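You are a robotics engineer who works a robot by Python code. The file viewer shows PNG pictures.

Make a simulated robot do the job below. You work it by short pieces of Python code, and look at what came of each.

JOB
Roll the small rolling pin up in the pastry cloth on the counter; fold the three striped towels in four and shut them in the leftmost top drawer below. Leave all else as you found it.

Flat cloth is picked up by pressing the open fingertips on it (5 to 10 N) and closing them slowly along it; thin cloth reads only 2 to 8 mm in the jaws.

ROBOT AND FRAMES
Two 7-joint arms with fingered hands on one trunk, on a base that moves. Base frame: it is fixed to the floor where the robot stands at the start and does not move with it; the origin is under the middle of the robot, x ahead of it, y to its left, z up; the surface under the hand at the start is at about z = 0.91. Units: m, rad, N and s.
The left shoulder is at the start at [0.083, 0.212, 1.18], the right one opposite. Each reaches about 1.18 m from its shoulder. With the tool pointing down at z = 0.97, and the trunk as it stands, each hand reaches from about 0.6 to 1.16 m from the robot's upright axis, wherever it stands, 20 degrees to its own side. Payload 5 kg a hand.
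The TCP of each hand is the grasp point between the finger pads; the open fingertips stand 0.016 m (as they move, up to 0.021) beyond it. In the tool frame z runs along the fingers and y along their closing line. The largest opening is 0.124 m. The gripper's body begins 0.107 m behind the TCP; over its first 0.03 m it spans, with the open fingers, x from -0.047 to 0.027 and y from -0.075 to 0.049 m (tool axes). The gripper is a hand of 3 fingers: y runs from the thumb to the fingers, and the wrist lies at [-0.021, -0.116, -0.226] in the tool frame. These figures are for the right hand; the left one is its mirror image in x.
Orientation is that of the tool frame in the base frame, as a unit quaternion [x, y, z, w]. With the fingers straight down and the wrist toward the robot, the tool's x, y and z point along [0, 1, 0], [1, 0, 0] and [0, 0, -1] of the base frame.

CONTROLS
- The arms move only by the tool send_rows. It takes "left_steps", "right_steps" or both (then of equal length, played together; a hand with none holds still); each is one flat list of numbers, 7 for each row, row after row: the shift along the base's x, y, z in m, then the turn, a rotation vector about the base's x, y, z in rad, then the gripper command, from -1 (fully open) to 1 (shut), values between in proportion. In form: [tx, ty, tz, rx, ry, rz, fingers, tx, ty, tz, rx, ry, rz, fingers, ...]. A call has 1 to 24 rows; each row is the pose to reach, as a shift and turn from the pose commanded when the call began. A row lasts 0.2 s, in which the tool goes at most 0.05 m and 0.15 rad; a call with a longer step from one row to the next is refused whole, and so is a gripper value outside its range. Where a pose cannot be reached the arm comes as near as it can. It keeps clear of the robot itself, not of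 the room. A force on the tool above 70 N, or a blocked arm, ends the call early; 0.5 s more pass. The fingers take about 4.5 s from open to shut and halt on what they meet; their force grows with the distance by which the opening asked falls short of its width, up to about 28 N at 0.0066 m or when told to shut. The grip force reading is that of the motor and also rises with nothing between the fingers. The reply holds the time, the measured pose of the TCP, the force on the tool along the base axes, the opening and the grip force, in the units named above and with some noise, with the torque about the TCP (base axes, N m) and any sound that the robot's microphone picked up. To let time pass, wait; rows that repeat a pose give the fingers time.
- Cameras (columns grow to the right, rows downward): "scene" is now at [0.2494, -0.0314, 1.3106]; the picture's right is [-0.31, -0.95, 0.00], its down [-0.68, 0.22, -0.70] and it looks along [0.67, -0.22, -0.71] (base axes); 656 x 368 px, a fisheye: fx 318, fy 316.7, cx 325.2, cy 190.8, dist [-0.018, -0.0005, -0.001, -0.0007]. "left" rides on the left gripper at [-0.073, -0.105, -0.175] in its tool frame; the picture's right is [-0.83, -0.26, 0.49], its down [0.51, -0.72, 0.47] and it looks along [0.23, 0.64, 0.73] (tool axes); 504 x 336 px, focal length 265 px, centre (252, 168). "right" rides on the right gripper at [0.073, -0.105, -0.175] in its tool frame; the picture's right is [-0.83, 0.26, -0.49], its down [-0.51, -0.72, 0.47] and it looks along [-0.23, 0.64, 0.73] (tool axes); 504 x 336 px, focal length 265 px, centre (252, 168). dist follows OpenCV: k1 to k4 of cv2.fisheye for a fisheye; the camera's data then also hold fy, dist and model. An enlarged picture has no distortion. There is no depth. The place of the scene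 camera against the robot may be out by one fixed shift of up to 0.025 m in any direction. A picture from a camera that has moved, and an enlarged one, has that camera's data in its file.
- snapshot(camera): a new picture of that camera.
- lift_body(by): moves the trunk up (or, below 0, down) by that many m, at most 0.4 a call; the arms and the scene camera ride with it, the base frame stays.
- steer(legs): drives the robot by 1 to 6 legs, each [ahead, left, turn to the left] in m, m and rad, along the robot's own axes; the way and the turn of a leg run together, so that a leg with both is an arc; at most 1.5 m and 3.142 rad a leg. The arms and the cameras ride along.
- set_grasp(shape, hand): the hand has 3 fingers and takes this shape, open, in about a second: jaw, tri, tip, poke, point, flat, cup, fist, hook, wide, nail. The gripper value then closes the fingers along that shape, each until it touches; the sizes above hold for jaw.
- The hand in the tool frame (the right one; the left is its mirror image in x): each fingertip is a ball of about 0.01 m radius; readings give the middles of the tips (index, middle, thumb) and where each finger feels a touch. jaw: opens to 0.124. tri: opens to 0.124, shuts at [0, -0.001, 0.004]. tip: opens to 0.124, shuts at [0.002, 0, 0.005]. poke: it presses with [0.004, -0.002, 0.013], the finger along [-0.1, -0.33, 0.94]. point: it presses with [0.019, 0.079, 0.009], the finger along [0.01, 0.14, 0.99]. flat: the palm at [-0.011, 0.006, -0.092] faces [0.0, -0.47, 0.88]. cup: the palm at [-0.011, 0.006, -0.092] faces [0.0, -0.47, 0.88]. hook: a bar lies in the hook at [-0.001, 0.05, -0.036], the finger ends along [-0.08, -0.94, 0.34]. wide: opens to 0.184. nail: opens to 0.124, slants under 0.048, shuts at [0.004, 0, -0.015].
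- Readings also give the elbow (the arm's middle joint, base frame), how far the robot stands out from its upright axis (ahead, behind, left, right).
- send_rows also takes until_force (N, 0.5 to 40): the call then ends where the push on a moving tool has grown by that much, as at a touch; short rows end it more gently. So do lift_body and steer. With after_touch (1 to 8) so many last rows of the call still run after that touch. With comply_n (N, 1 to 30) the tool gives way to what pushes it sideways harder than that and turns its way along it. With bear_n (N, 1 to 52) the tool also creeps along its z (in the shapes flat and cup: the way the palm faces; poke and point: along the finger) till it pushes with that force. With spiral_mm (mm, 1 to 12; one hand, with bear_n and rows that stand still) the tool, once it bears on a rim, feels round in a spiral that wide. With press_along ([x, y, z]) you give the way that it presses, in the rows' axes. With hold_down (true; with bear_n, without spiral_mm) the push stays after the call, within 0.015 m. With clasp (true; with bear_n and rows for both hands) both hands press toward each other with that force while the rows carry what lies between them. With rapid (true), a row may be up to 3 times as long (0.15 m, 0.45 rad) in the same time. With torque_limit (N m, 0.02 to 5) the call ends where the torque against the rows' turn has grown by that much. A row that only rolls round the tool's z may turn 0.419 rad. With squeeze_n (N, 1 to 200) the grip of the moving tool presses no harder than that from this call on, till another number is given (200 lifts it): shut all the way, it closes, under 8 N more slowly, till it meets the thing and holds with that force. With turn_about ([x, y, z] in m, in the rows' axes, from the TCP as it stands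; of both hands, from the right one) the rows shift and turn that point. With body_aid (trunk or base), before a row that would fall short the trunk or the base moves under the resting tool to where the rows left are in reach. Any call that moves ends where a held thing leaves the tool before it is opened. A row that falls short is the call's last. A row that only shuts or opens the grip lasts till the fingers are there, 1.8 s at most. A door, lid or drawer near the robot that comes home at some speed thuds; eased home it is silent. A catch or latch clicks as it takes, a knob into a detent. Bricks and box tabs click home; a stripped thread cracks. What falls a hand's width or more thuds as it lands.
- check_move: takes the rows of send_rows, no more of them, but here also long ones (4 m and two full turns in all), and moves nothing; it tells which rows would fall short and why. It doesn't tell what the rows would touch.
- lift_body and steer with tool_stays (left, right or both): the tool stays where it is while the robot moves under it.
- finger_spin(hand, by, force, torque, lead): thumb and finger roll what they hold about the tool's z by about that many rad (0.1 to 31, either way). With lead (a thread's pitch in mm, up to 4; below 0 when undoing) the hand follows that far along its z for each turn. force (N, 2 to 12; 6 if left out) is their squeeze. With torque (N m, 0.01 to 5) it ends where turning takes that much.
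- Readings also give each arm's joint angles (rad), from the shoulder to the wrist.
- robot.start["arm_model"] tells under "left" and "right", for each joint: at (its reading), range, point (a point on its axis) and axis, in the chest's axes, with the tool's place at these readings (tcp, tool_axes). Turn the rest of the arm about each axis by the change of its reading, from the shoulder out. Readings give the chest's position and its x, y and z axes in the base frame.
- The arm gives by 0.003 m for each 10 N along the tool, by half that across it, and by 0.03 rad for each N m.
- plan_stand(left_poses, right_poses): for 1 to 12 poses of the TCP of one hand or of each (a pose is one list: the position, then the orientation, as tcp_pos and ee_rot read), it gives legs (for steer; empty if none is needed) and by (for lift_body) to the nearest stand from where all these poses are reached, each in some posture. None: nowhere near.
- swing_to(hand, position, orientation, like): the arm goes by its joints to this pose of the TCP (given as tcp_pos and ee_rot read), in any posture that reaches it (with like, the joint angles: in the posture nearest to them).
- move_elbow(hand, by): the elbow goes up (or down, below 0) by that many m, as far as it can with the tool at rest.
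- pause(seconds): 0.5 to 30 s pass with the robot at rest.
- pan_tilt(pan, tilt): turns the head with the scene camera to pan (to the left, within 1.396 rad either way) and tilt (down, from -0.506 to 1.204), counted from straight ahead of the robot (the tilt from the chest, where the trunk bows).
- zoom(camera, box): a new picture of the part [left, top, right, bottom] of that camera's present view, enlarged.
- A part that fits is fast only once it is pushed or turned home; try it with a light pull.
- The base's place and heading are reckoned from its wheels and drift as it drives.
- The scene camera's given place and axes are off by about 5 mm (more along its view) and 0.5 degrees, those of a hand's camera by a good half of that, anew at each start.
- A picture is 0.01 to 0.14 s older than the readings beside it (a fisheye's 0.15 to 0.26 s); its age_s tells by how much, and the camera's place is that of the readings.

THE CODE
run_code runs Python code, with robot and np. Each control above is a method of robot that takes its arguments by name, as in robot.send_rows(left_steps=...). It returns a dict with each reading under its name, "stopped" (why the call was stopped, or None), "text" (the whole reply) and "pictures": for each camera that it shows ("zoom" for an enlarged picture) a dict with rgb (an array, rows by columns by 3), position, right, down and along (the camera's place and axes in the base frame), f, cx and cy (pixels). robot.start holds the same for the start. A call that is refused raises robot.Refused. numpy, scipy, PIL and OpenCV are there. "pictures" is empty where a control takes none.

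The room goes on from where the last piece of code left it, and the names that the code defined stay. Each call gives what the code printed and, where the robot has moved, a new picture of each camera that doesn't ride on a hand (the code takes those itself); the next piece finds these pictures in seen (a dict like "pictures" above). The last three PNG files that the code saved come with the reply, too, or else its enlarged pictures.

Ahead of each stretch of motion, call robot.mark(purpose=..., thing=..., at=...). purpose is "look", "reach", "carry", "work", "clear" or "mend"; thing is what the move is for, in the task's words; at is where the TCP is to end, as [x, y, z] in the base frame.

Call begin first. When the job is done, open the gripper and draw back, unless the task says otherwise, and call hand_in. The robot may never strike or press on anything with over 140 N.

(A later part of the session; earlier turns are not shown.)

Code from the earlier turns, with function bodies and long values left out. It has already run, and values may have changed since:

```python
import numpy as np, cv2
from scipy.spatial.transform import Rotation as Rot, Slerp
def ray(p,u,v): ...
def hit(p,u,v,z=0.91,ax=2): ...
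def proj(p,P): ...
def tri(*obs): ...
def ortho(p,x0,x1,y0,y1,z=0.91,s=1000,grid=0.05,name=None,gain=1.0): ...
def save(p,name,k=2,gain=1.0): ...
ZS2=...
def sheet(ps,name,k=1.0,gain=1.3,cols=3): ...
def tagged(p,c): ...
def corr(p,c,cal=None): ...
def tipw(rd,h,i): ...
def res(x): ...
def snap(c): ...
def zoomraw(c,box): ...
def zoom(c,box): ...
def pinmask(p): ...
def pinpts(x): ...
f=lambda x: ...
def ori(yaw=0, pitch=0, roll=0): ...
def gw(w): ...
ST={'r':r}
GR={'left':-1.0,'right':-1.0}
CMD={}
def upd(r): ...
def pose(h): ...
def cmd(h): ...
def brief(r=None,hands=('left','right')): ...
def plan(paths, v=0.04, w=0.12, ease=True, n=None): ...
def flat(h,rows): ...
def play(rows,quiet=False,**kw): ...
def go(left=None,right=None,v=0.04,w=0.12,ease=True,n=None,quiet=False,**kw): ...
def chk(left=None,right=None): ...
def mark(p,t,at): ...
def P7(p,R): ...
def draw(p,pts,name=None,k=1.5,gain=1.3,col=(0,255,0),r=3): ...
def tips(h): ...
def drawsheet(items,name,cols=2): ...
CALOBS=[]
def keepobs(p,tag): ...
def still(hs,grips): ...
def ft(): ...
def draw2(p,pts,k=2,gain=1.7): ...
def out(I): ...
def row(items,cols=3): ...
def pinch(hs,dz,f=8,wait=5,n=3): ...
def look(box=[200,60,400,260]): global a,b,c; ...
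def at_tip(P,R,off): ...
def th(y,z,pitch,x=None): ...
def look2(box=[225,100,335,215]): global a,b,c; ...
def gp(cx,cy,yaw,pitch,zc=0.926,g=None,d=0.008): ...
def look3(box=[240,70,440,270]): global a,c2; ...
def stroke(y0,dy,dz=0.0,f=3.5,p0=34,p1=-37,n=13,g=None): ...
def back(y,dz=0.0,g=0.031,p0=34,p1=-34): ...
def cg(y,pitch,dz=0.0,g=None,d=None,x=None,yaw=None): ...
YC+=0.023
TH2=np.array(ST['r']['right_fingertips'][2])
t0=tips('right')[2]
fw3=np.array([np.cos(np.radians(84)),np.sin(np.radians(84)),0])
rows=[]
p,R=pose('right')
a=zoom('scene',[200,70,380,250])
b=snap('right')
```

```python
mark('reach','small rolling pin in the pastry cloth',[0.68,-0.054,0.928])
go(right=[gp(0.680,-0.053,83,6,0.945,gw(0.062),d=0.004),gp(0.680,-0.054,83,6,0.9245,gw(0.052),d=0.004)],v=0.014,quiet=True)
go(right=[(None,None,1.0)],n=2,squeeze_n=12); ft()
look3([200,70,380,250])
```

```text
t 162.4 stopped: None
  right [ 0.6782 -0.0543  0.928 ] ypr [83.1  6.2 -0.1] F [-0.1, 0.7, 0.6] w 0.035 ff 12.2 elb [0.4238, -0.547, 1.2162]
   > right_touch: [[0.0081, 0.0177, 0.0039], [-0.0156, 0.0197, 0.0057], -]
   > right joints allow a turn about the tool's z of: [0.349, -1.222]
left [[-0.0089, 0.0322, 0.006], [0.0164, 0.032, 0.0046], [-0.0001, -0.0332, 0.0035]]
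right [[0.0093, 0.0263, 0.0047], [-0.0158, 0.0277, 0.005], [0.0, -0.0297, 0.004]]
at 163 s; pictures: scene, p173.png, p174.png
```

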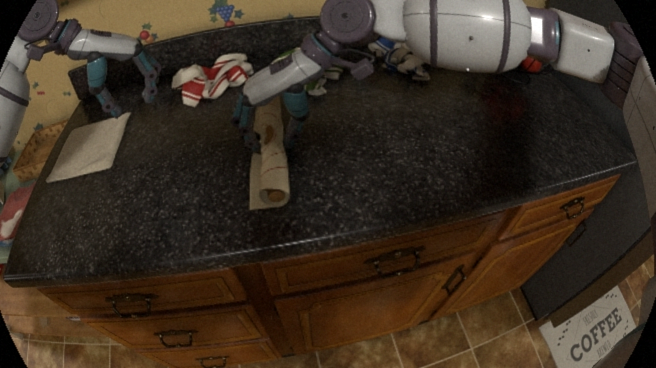

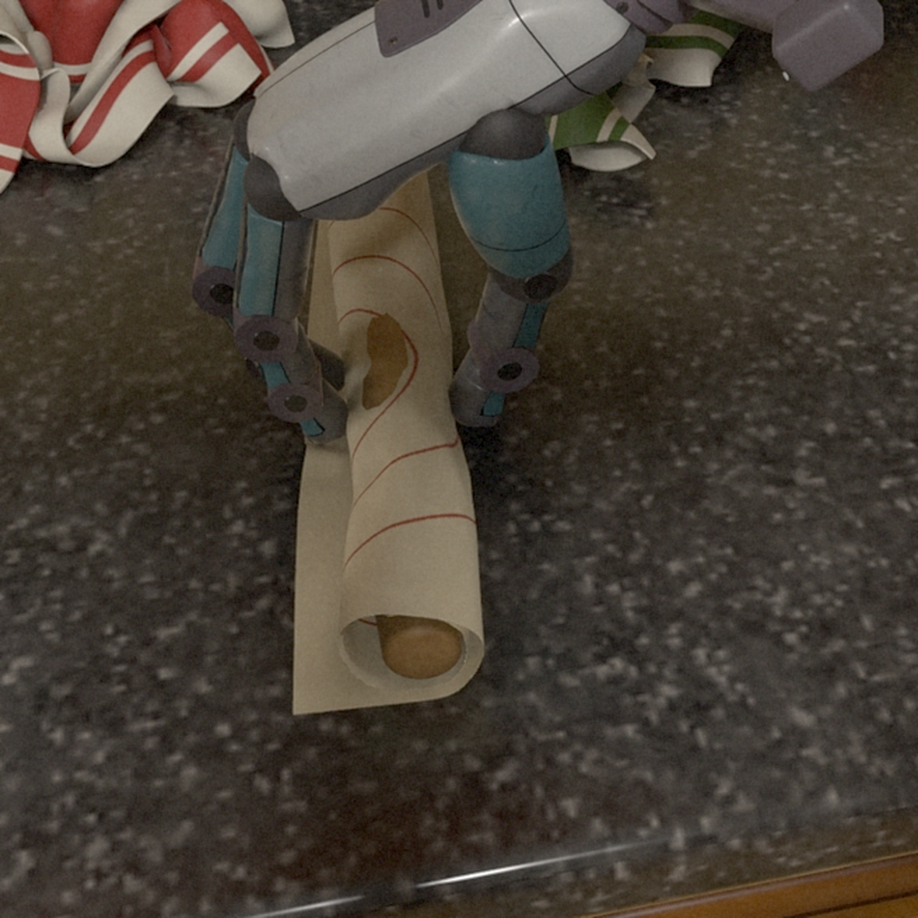

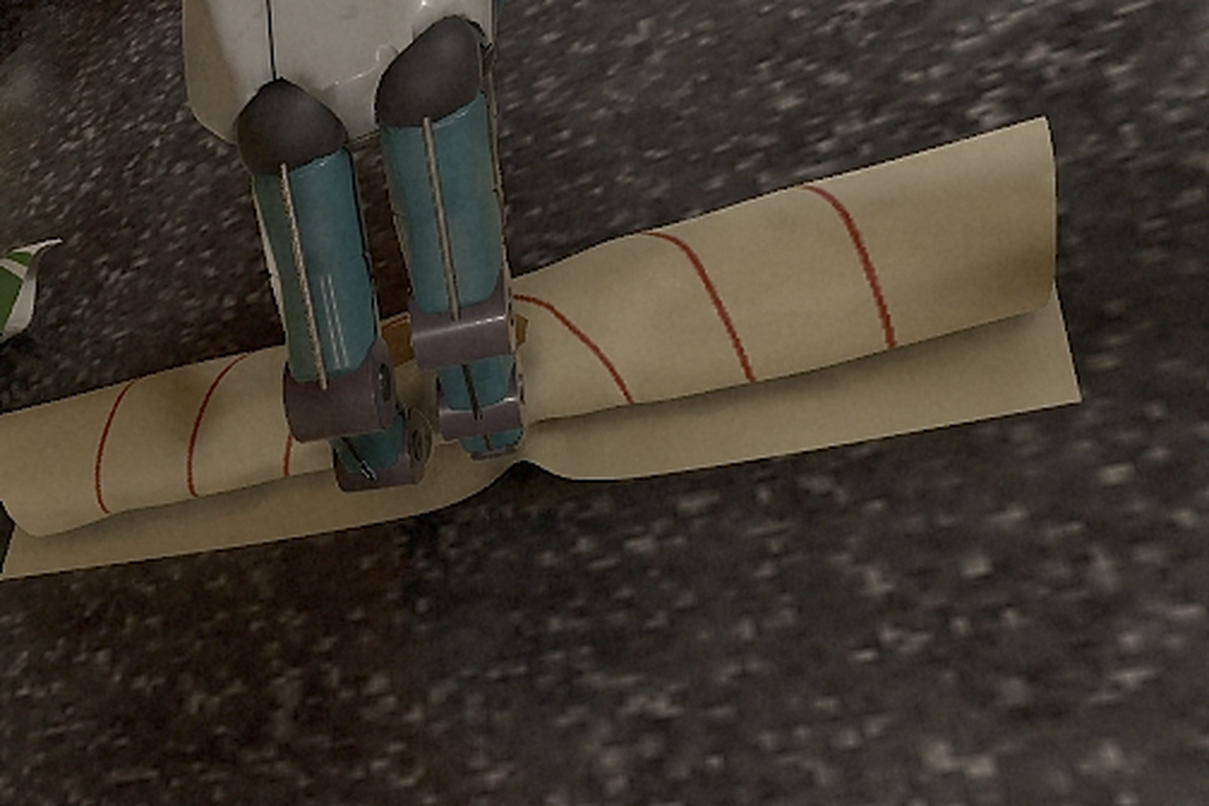

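```python
e=gp(0.652,-0.60,88,-12,0.927,d=0.004)
mark('carry','small rolling pin in the pastry cloth',e[0])
go(right=[gp(0.665,-0.085,85,4,0.936,d=0.004),gp(0.648,-0.2,88,0,0.939,d=0.004),gp(0.65,-0.5,88,-8,0.938,d=0.004),gp(0.652,-0.595,88,-12,0.932,d=0.004)],v=0.036)
go(right=[gp(0.652,-0.60,88,-12,0.918,d=0.004)],v=0.004,ease=False,until_force=2.0); ft()
a=zoom('scene',[440,70,620,250]); b=snap('right'); out(draw(a,[],gain=1.5)); out(draw(b,[],k=2))
```

```text
t 166.7 stopped: None
  right [ 0.6498 -0.5941  0.9357] ypr [ 88.  -11.9  -0.1] F [-0.2, 0.5, -1.5] w 0.0348 ff 11.8 elb [0.226, -0.6689, 1.202]
   > right_touch: [[0.0078, 0.0169, 0.0036], [-0.0164, 0.019, 0.0072], -]
   > right joints allow a turn about the tool's z of: [4.014, -1.745]
t 167.9 stopped: stopped in row 3 (right hand): the force on the tool changed by as much as was asked; the commanded pose now lies on the row's line, as far along as the tool got
  right [ 0.6498 -0.5958  0.9328] ypr [ 88.  -12.2  -0.1] F [-0.3, 0.4, -0.1] w 0.0336 ff 12.1 elb [0.226, -0.6689, 1.202]
   > right_touch: [[0.0085, 0.016, 0.006], [-0.0167, 0.0181, 0.0061], -]
   > right joints allow a turn about the tool's z of: [4.014, -1.745]
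   > stopped in row 3 (right hand): the force on the tool changed by as much as was asked; the commanded pose now lies on the row's line, as far along as the tool got
left [[-0.0089, 0.0322, 0.006], [0.0164, 0.032, 0.0046], [-0.0001, -0.0332, 0.0035]]
right [[0.0076, 0.0235, 0.0059], [-0.0163, 0.0263, 0.0043], [0.0002, -0.0271, 0.0036]]
at 168 s; pictures: scene, p175.png, p176.png
```

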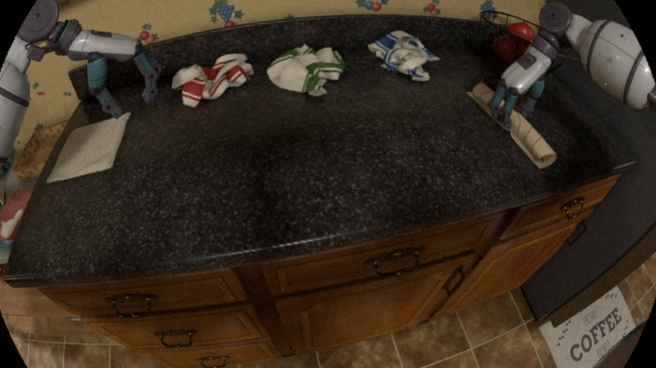

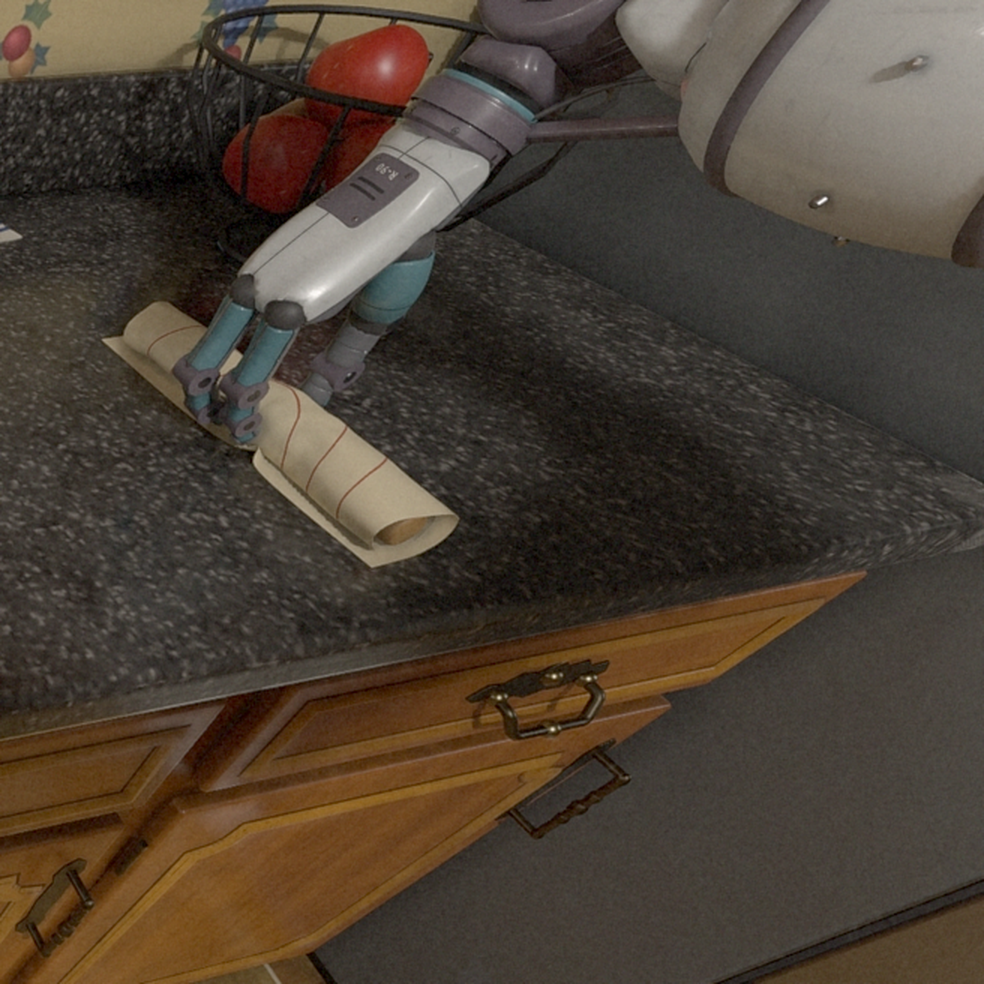

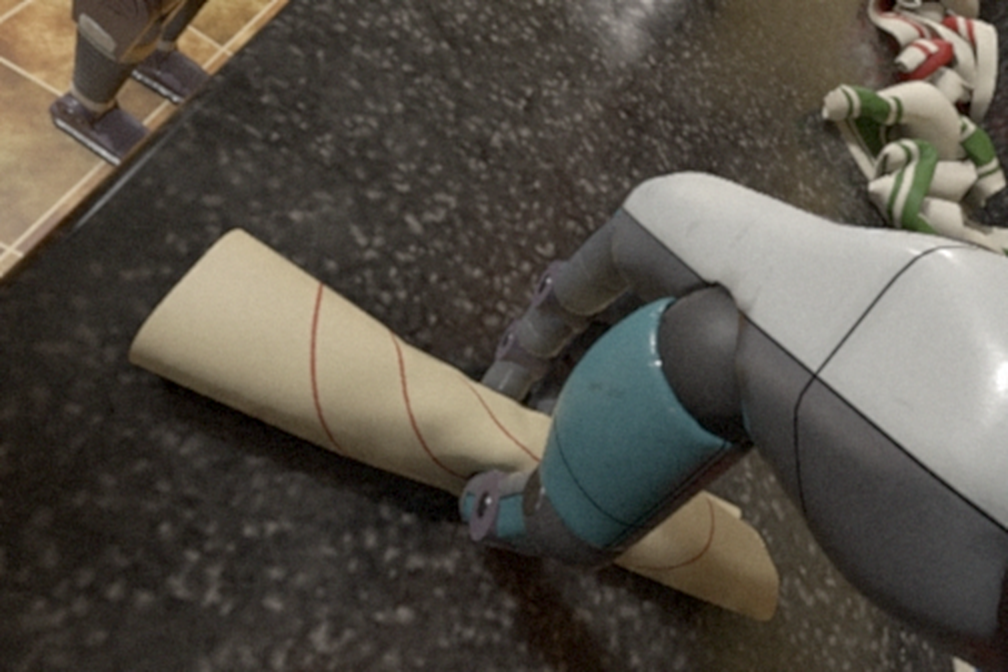

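```python
p,R=pose('right')
mark('clear','small rolling pin in the pastry cloth',p+[0,0,0.06])
go(right=[(p+[0,0,0.002],None,gw(0.052))],n=1,squeeze_n=200,quiet=True)
go(right=[(p+[0,0,0.002],None,gw(0.056))],n=1,quiet=True)
go(right=[(p+[0,0,0.055],ori(88,0),None)],v=0.025)
a=zoom('scene',[460,70,580,190]); b=snap('right'); out(draw(a,[],gain=1.5)); out(draw(b,[],k=2))
row([ortho(p,0.46,0.85,-0.72,-0.47,z=zz,s=2400,gain=1.5,grid=0.02) for p,zz in ((b,0.928),(a,0.928),(a,0.911))])
```

```text
t 170.7 stopped: None
  right [ 0.6502 -0.5951  0.9876] ypr [88.1  0.3 -0.1] F [0.0, 0.5, -0.1] w 0.0545 ff 0.0 elb [0.2259, -0.6689, 1.2069]
   > right joints allow a turn about the tool's z of: [4.712, -1.571]
at 171 s; pictures: scene, p177.png, p178.png, p179.png
```

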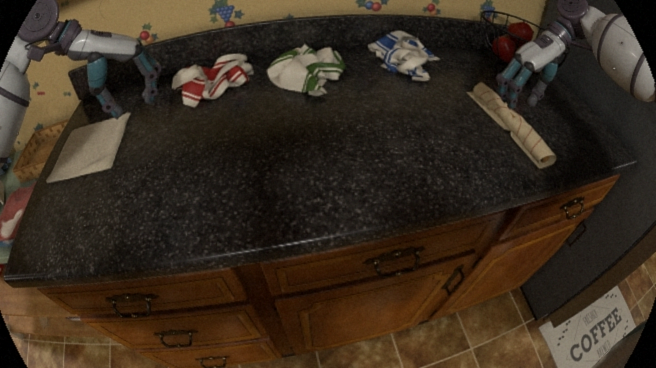

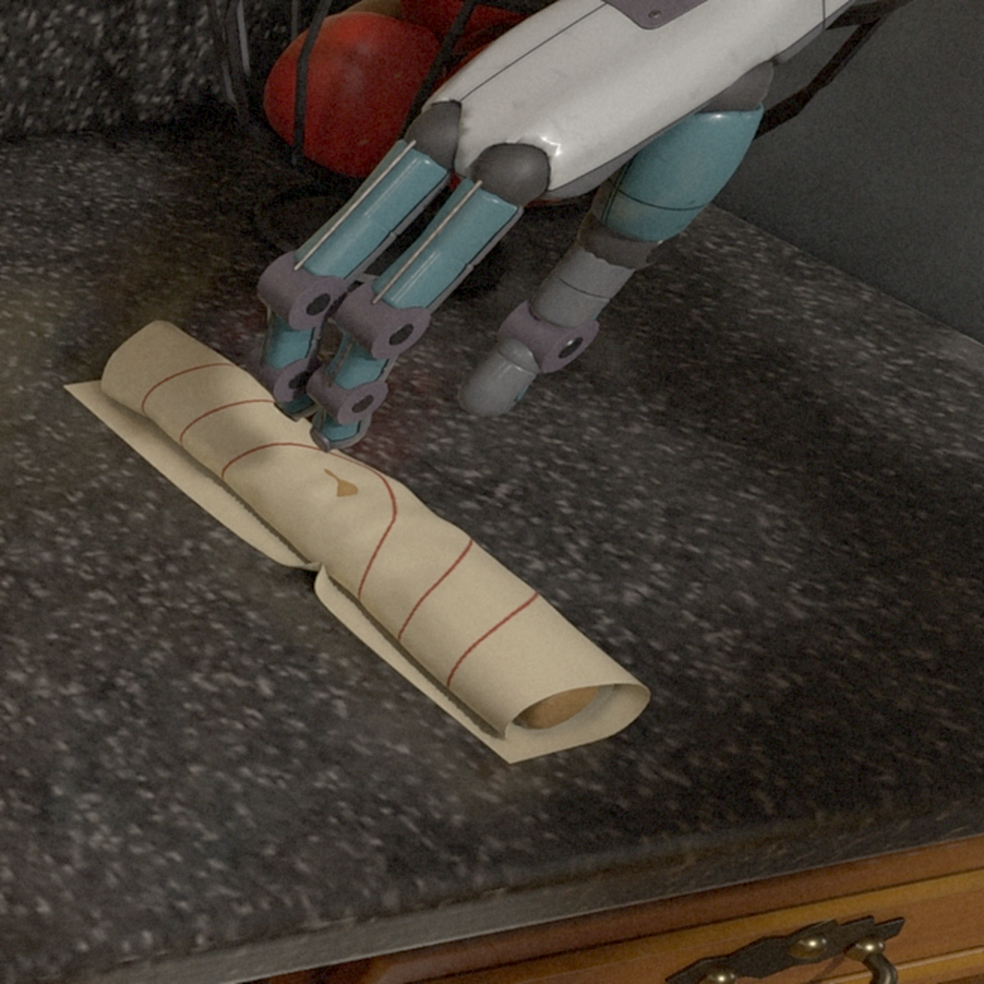

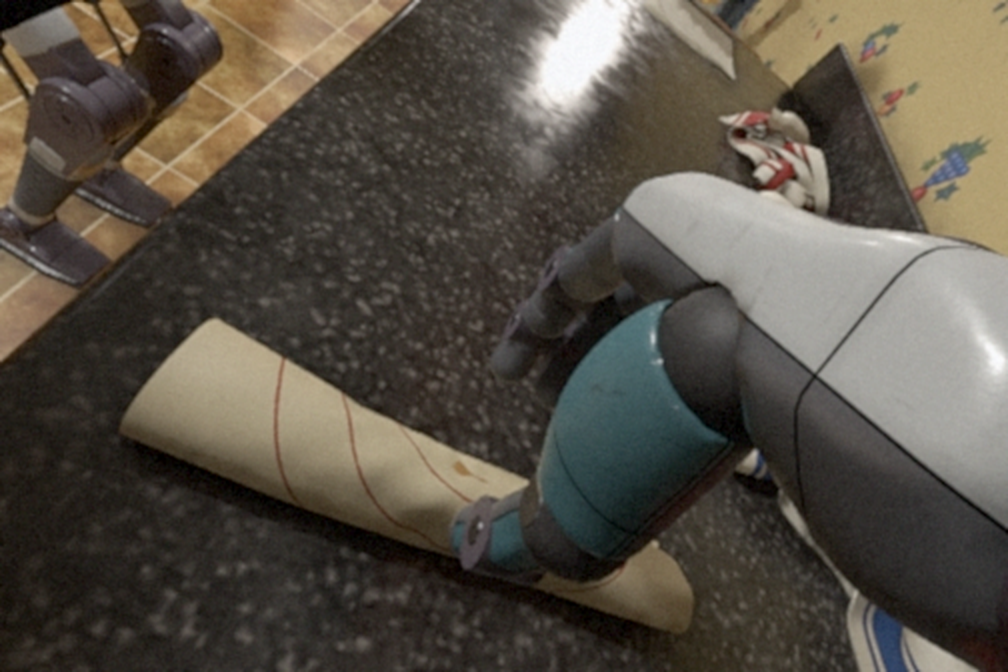

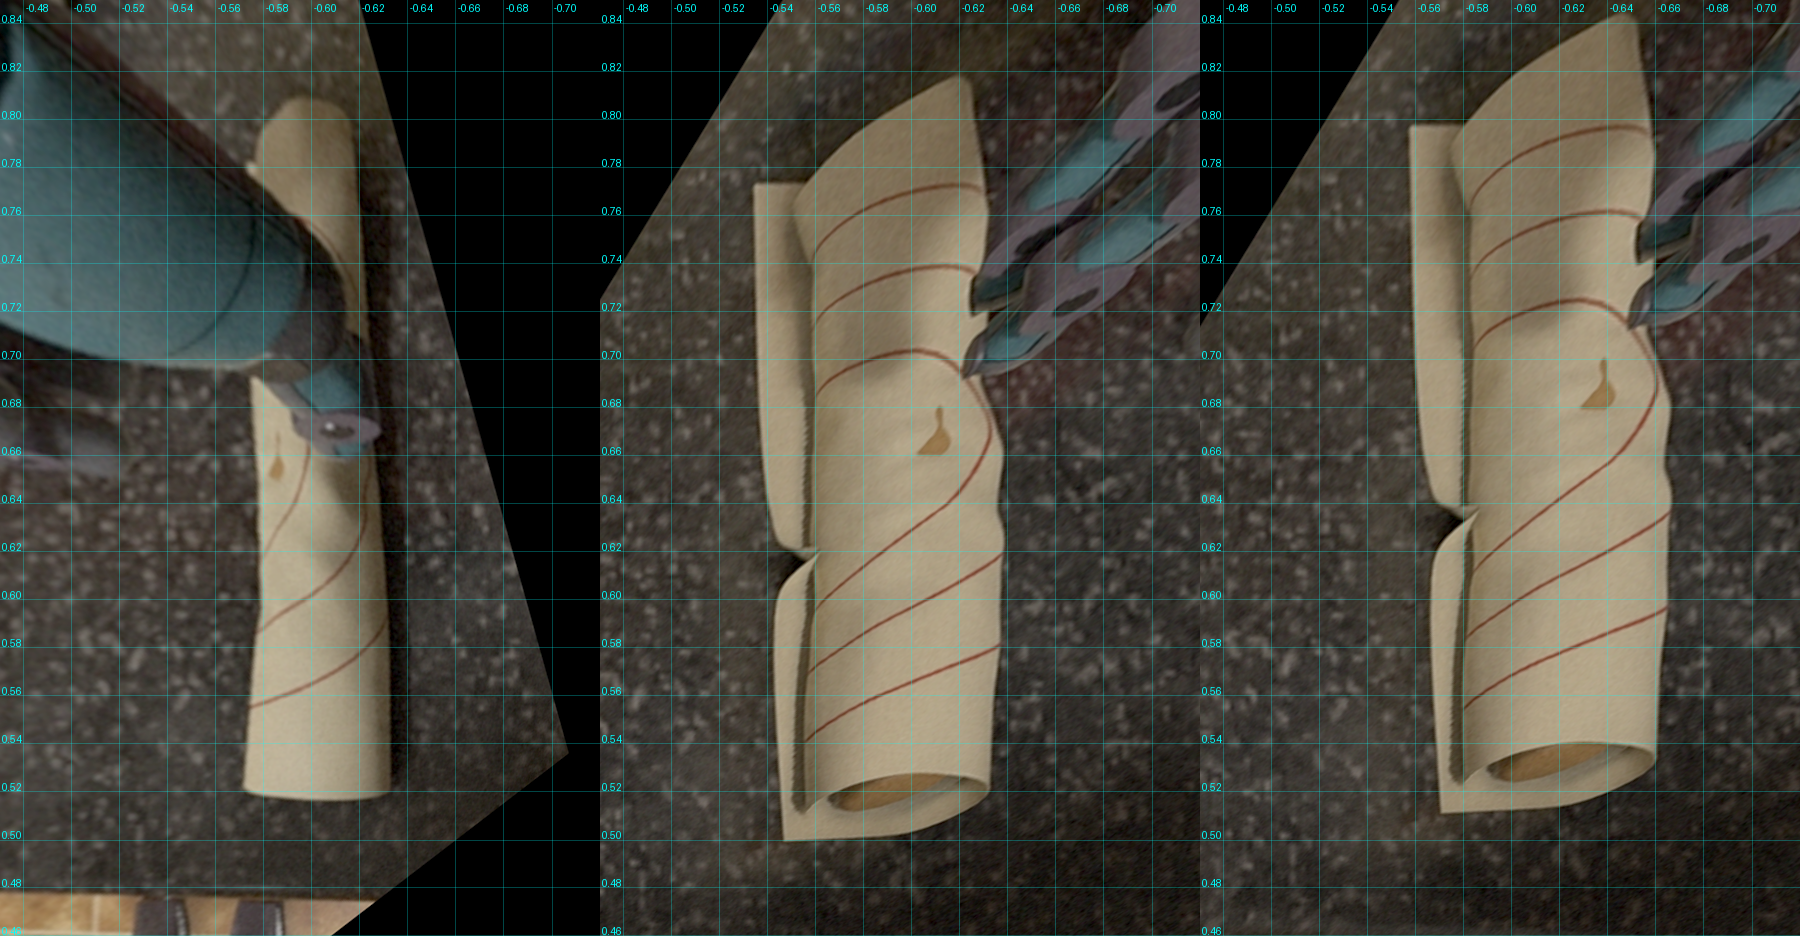

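```python
TH2=np.array(ST['r']['right_fingertips'][2]); R=ori(89,4)
t0=np.array([0.651,-0.605,0.9555])
mark('work','small rolling pin in the pastry cloth',at_tip(t0+[0,0.04,0],R,TH2))
go(right=[(at_tip(t0+[0,0,0.005],R,TH2),R,None)],v=0.02,quiet=True)
rows=[(at_tip(t0,R,TH2),R,GR['right'])]*4
for t in np.arange(1,10)/9:
    ph=np.radians(-14+40*t)
    s=0.019*t+0.027*(np.sin(ph)+np.sin(np.radians(14))); dz=0.027*(np.cos(ph)-np.cos(np.radians(14)))
    rows.append((at_tip(t0+[0,s,dz],R,TH2),R,GR['right']))
play({'right':rows},bear_n=3.0,press_along=[0,0,-1]); print(tips('right'))
a=zoom('scene',[450,70,570,190]); out(draw(a,[],gain=1.5))
```

```text
t 174.9 stopped: None
  right [ 0.6522 -0.5299  0.9567] ypr [89.2  3.9 -0.1] F [-0.1, -1.4, 4.5] w 0.0553 ff 0.0 elb [0.23, -0.6681, 1.202]
   > right joints allow a turn about the tool's z of: [4.189, -1.745]
[array([ 0.6431, -0.4912,  0.9541]), array([ 0.6688, -0.4926,  0.9545]), array([ 0.6514, -0.5677,  0.9497])]
at 175 s; pictures: scene, p180.png
```

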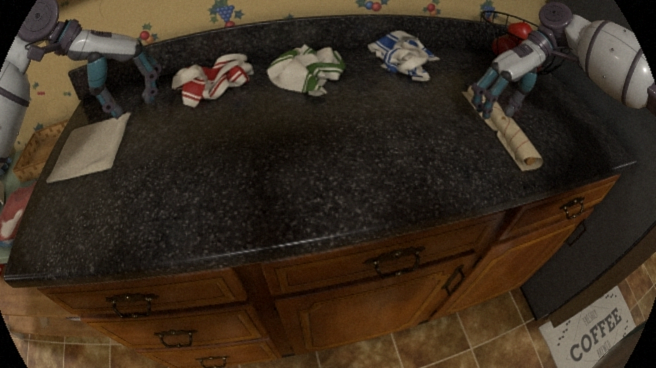

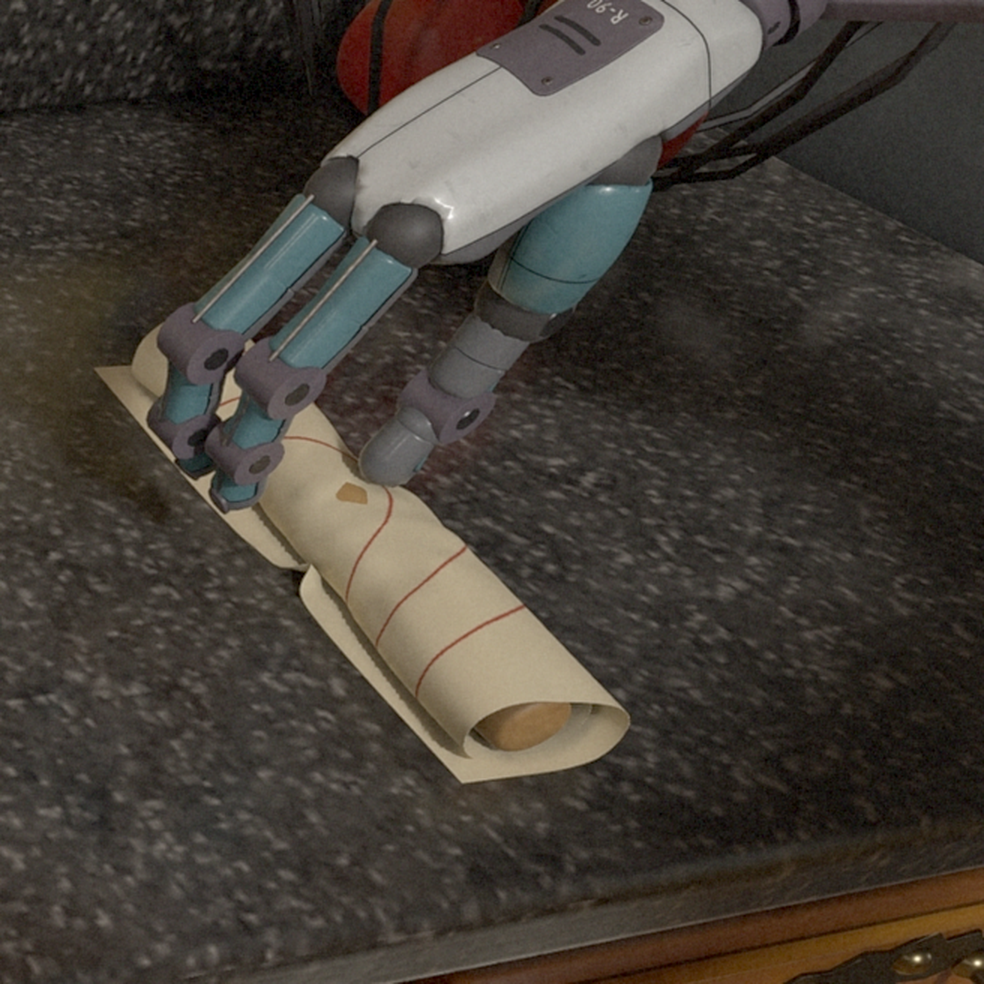

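```python
p,R=pose('right')
mark('clear','small rolling pin in the pastry cloth',[0.74,-0.5,1.08])
go(right=[(p+[0,0,0.03],None,None),([0.69,-0.52,1.05],ori(55),None),([0.76,-0.50,1.08],ori(15),gw(0.06))])
row([draw(zoom('scene',bx),[],k=1.0,gain=1.4) for bx in ([165,35,260,125],[260,25,355,115],[360,10,450,100])])
b=snap('right'); c=snap('left'); row([draw(c,[],k=1.8),draw(b,[],k=1.8)],2)
print(ST['r']['right_joint angles'])
```

```text
t 178.2 stopped: None
  right [ 0.7601 -0.4995  1.0776] ypr [14.7  0.4  0.2] F [0.1, 0.2, -0.1] w 0.0585 ff 0.2 elb [0.228, -0.6639, 1.2431]
   > right joints allow a turn about the tool's z of: [3.142, -2.793]
[-0.525, 1.838, 1.225, 1.66, 1.653, -1.044, 0.099]
at 178 s; pictures: scene, p181.png, p182.png
```

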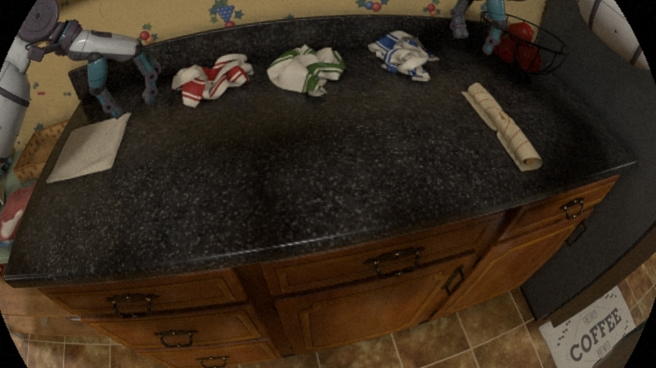

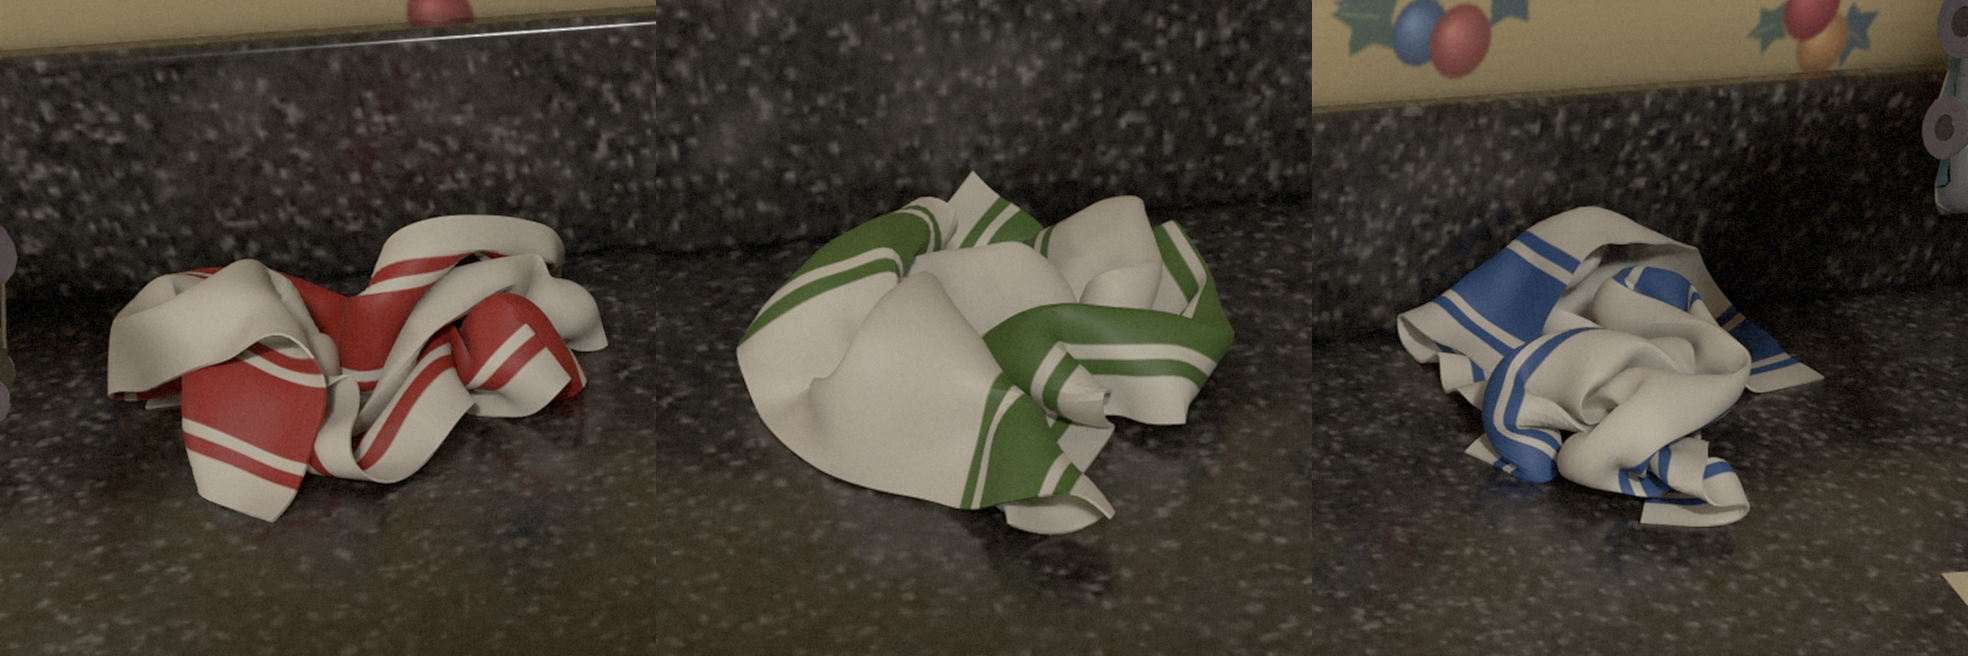

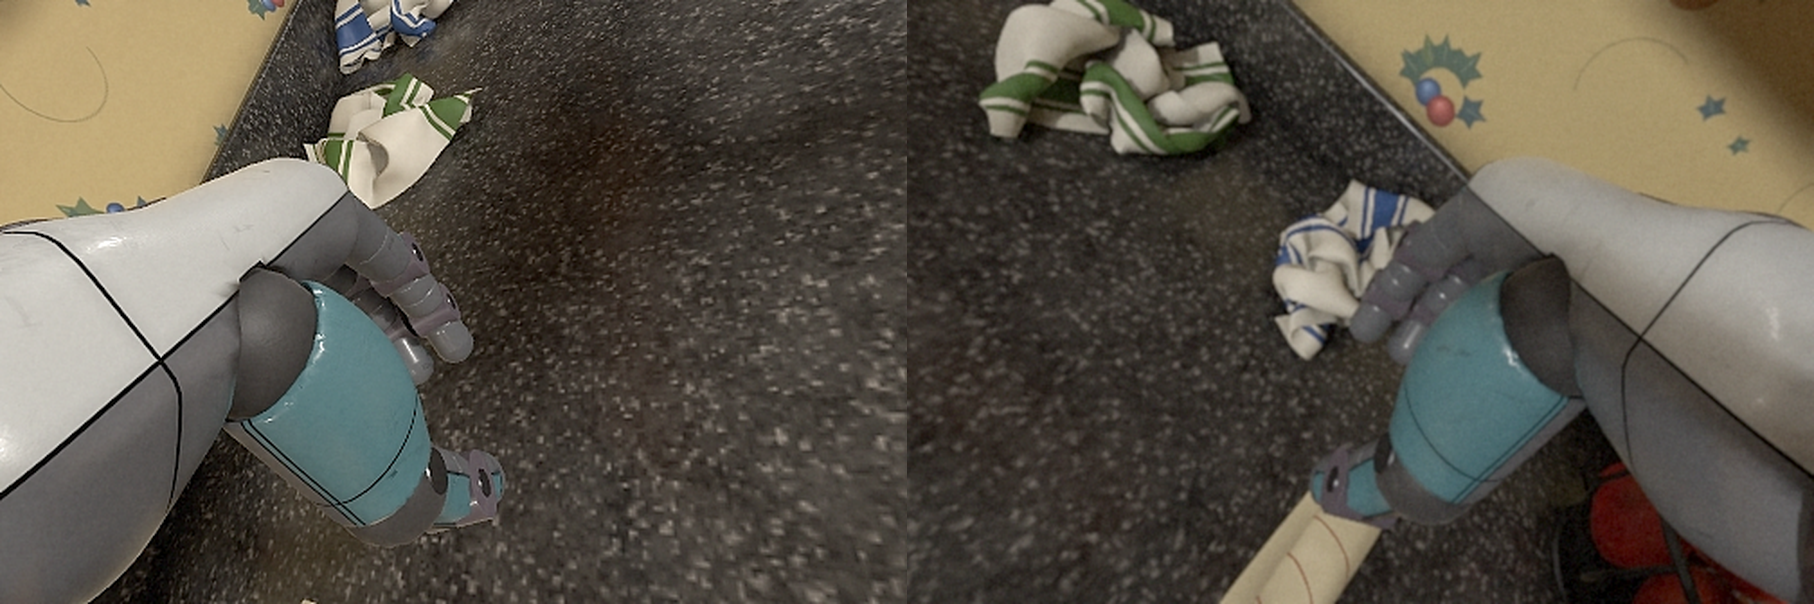

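```python
h2=corr(ZS2[5],'scene'); 
b2=[o for o in CALOBS if o[0]=='b2'][0][1]
out(draw(b2,[],k=3,gain=1.6).crop((0,0,600,1008))); 
h3=zoom('scene',[85,265,185,365]); out(draw(h3,[],k=1.5,gain=1.7))
```

```text
at 178 s; pictures: p183.png, p184.png
```

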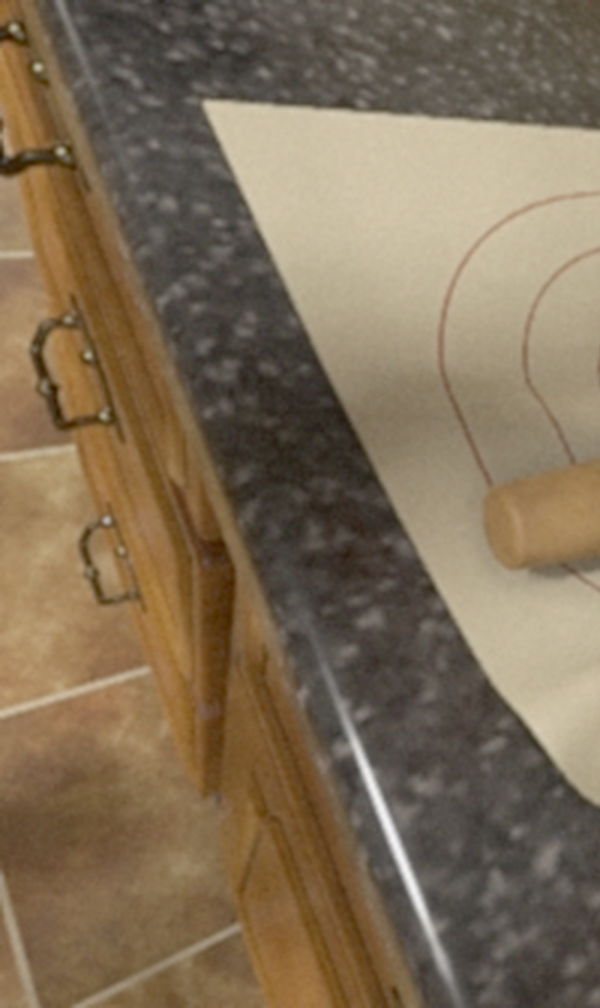

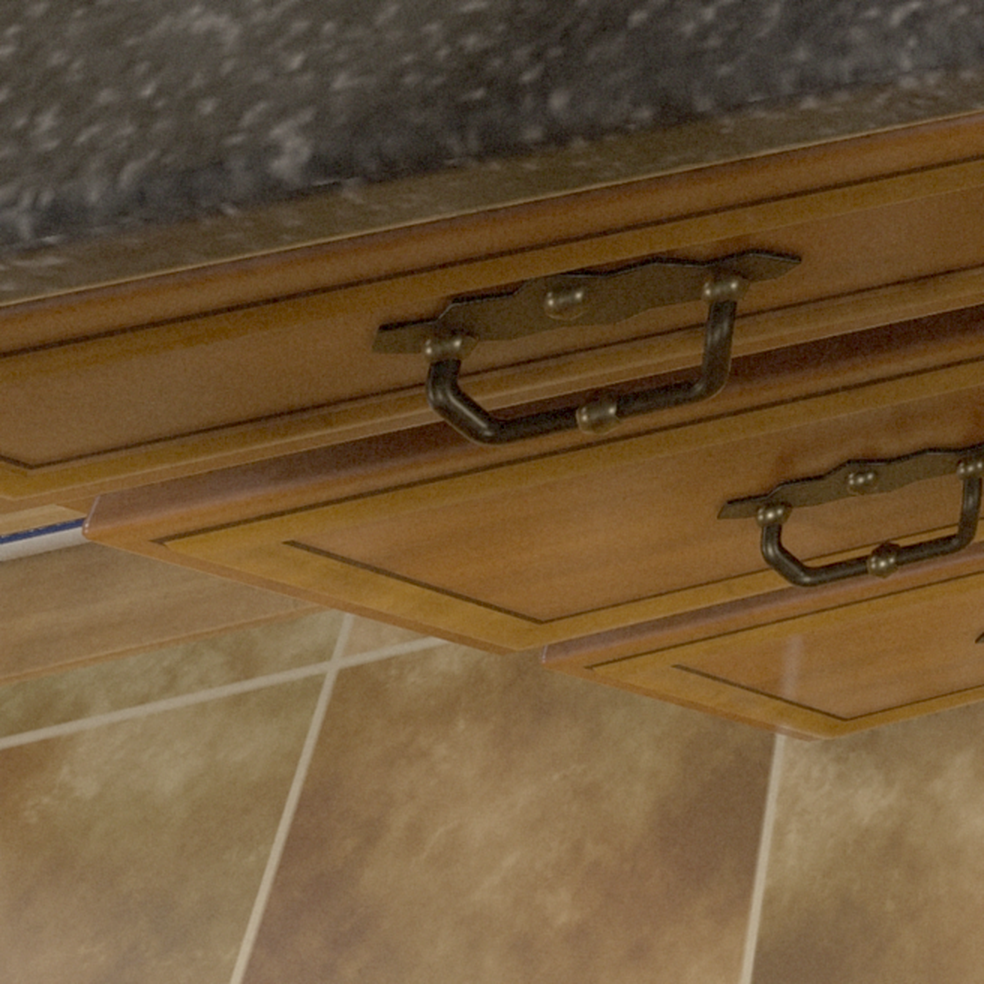

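```python
k=1.5
for nm,o in {'rootR':[(h3,724/k,289/k),(b2,64/3,153/3),(h2,1749-1312,915-656)],'rootL':[(h3,447/k,347/k),(b2,14/3,32/3),(h2,1598-1312,895-656)],'stud':[(h3,565/k,299/k),(b2,38/3,68/3),(h2,1669-1312,893-656)],
 'bead':[(h3,597/k,414/k),(h2,1668-1312,966-656)],
 'root2R':[(h3,971/k,466/k),(b2,106/3,415/3)],'root2L':[(h3,772/k,514/k),(b2,70/3,320/3)],'bead2':[(h3,883/k,560/k),(b2,46/3,387/3)]}.items(): print(nm,*tri(*o))
print(ST['r']['stands out'],ST['r']['chest position'])
for nm,poses in {'pull down':[P7([0.47,0.27,0.80],ori(0)),P7([0.22,0.27,0.80],ori(0))],'pull45':[P7([0.47,0.27,0.80],ori(0,45)),P7([0.22,0.27,0.80],ori(0,45))],'pull80':[P7([0.47,0.27,0.80],ori(0,80)),P7([0.22,0.27,0.80],ori(0,80))],'dep':[P7([0.42,0.2,0.79],ori(0)),P7([0.3,0.35,0.79],ori(0))]}.items():
    print(nm,robot.plan_stand(left_poses=poses)['text'])
```

```text
rootR [0.4936 0.2436 0.7742] [0.002  0.0042 0.0033]
rootL [0.4945 0.3257 0.7761] [0.0028 0.0054 0.0036]
stud [0.495  0.2835 0.7891] [0.0027 0.0042 0.002 ]
bead [0.4747 0.2911 0.7478] [0.0004 0.0004]
root2R [0.4896 0.239  0.5499] [0.0031 0.0031]
root2L [0.4906 0.3205 0.5522] [0.0034 0.0034]
bead2 [0.4654 0.2801 0.5332] [0.0033 0.0033]
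[0.85, 0.28, 0.63, 0.74] [0.066, 0.0001, 1.1882]
pull down legs: [[-0.075, -0.15, 0.0]]
by: 0.1
pull45 legs: []
by: 0.1
pull80 legs: []
by: 0.0
dep legs: [[0.0, -0.075, 0.0]]
by: 0.1
at 178 s; pictures: scene
```

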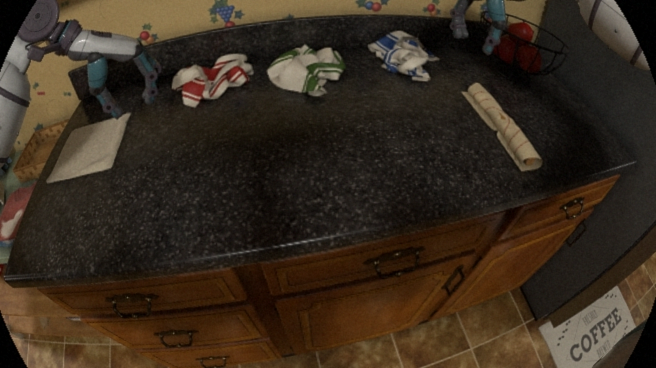

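```python
Lp=[P7([0.47,0.285,0.77],ori(0,30)),P7([0.2,0.285,0.77],ori(0,30)),P7([0.42,0.2,0.78],ori(0)),P7([0.3,0.36,0.78],ori(0)),P7([0.9,0.11,0.925],ori(0)),P7([0.55,0.03,0.925],ori(-30)),P7([0.86,0.03,0.925],ori(-30)),P7([0.65,0.0,1.35],ori(-30,45)),P7([0.6,-0.3,0.925],ori(-60))]
Rp=[P7([0.87,-0.46,0.925],ori(0)),P7([0.86,-0.19,0.925],ori(0)),P7([0.55,-0.33,0.925],ori(30)),P7([0.86,-0.33,0.925],ori(30)),P7([0.65,-0.3,1.4],ori(30,45)),P7([0.6,-0.05,0.925],ori(60))]
print(robot.plan_stand(left_poses=Lp,right_poses=Rp)['text'])
AM=robot.start['arm_model']
def fk(h,q,chest=None):
    m=AM[h]; pts=np.array(m['point']+[m['tcp']],float); ax=np.array(m['axis'],float); Rm=np.array(m['tool_axes']).T
    for i in range(7):
        Ri=Rot.from_rotvec(ax[i]/np.linalg.norm(ax[i])*(q[i]-m['at'][i])).as_matrix()
        pts[i+1:]=(pts[i+1:]-pts[i])@Ri.T+pts[i]; ax[i+1:]=ax[i+1:]@Ri.T; Rm=Ri@Rm
    cp,ca=chest if chest is not None else (np.array(ST['r']['chest position']),np.array(ST['r']['chest axes']).T)
    return pts@ca.T+cp,ca@Rm
P,Rm=fk('right',ST['r']['right_joint angles']); print(P,ST['r']['right_tcp_pos'],ST['r']['right_elbow'])
```

```text
legs: [[0.0, -0.075, 0.0]]
by: 0.1
[[ 0.0831 -0.1279  1.1778]
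 [ 0.0831 -0.2116  1.1778]
 [ 0.1164 -0.35    1.1959]
 [ 0.2286 -0.6642  1.243 ]
 [ 0.372  -0.6508  1.2654]
 [ 0.6527 -0.5506  1.3026]
 [ 0.685  -0.5419  1.2589]
 [ 0.7606 -0.4993  1.0781]] [0.7601, -0.4995, 1.0776] [0.228, -0.6639, 1.2431]
at 178 s; pictures: scene
```

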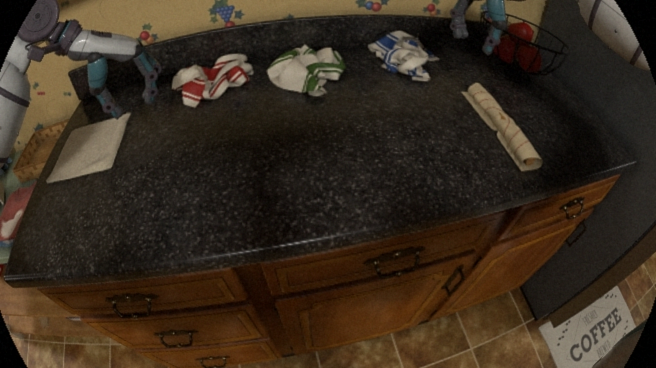

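```python
mark('reach','leftmost top drawer',[0.47,0.285,0.9])
go(right=[([0.77,-0.30,1.03],ori(15),None)],left=[([0.70,0.36,1.0],ori(-10),gw(0.05))],quiet=True)
r=upd(robot.steer(legs=[[-0.05,-0.13,0.0]])); CMD.clear(); brief(r)
r=upd(robot.lift_body(by=0.1)); CMD.clear(); brief(r)
r=upd(robot.pan_tilt(pan=0.25,tilt=0.9))
for k_ in ('robot x, y, heading','chest position','chest axes','trunk travel left (down, up)','left_joint angles','right_joint angles'): print(k_,r[k_])
S=snap('scene'); print(S['position']); out(draw(S,[[0.467,0.285,0.757],[0.8944,0.1106,0.909],[0.494,0.2436,0.775],[0.494,0.3257,0.775]],k=2.5,gain=1.5))
```

```text
t 182.5 stopped: None
  left [0.651  0.2312 0.9951] ypr [-10.4   0.1  -0.2] F [0.0, 0.7, -0.3] w 0.0488 ff 0.0 elb [0.203, 0.5189, 1.073]
  right [ 0.719  -0.4278  1.0279] ypr [14.7  0.4  0. ] F [0.0, 0.4, -0.2] w 0.0585 ff 0.0 elb [0.2608, -0.752, 1.268]
t 184.3 stopped: None
  left [0.6512 0.2297 1.0933] ypr [-10.4   0.1  -0.2] F [-0.4, 0.6, 0.1] w 0.0488 ff 0.0 elb [0.209, 0.49, 1.1219]
  right [ 0.7191 -0.4298  1.1255] ypr [14.7  0.4  0.3] F [0.0, -0.3, 0.4] w 0.0585 ff 0.0 elb [0.25, -0.704, 1.4812]
robot x, y, heading [-0.0507, -0.1271, -0.001]
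chest position [-0.0074, -0.1294, 1.288]
chest axes [[0.9175, -0.0019, -0.3977], [0.0021, 1.0, 0.0], [0.3977, -0.0008, 0.9175]]
trunk travel left (down, up) [-0.471, 0.093]
left_joint angles [1.176, 1.054, -0.454, 1.988, 1.073, -1.466, 0.433]
right_joint angles [-0.372, 2.236, 0.653, 1.826, 1.602, -0.654, 0.606]
[ 0.1548 -0.1104  1.4053]
at 186 s; pictures: scene, p185.png
```

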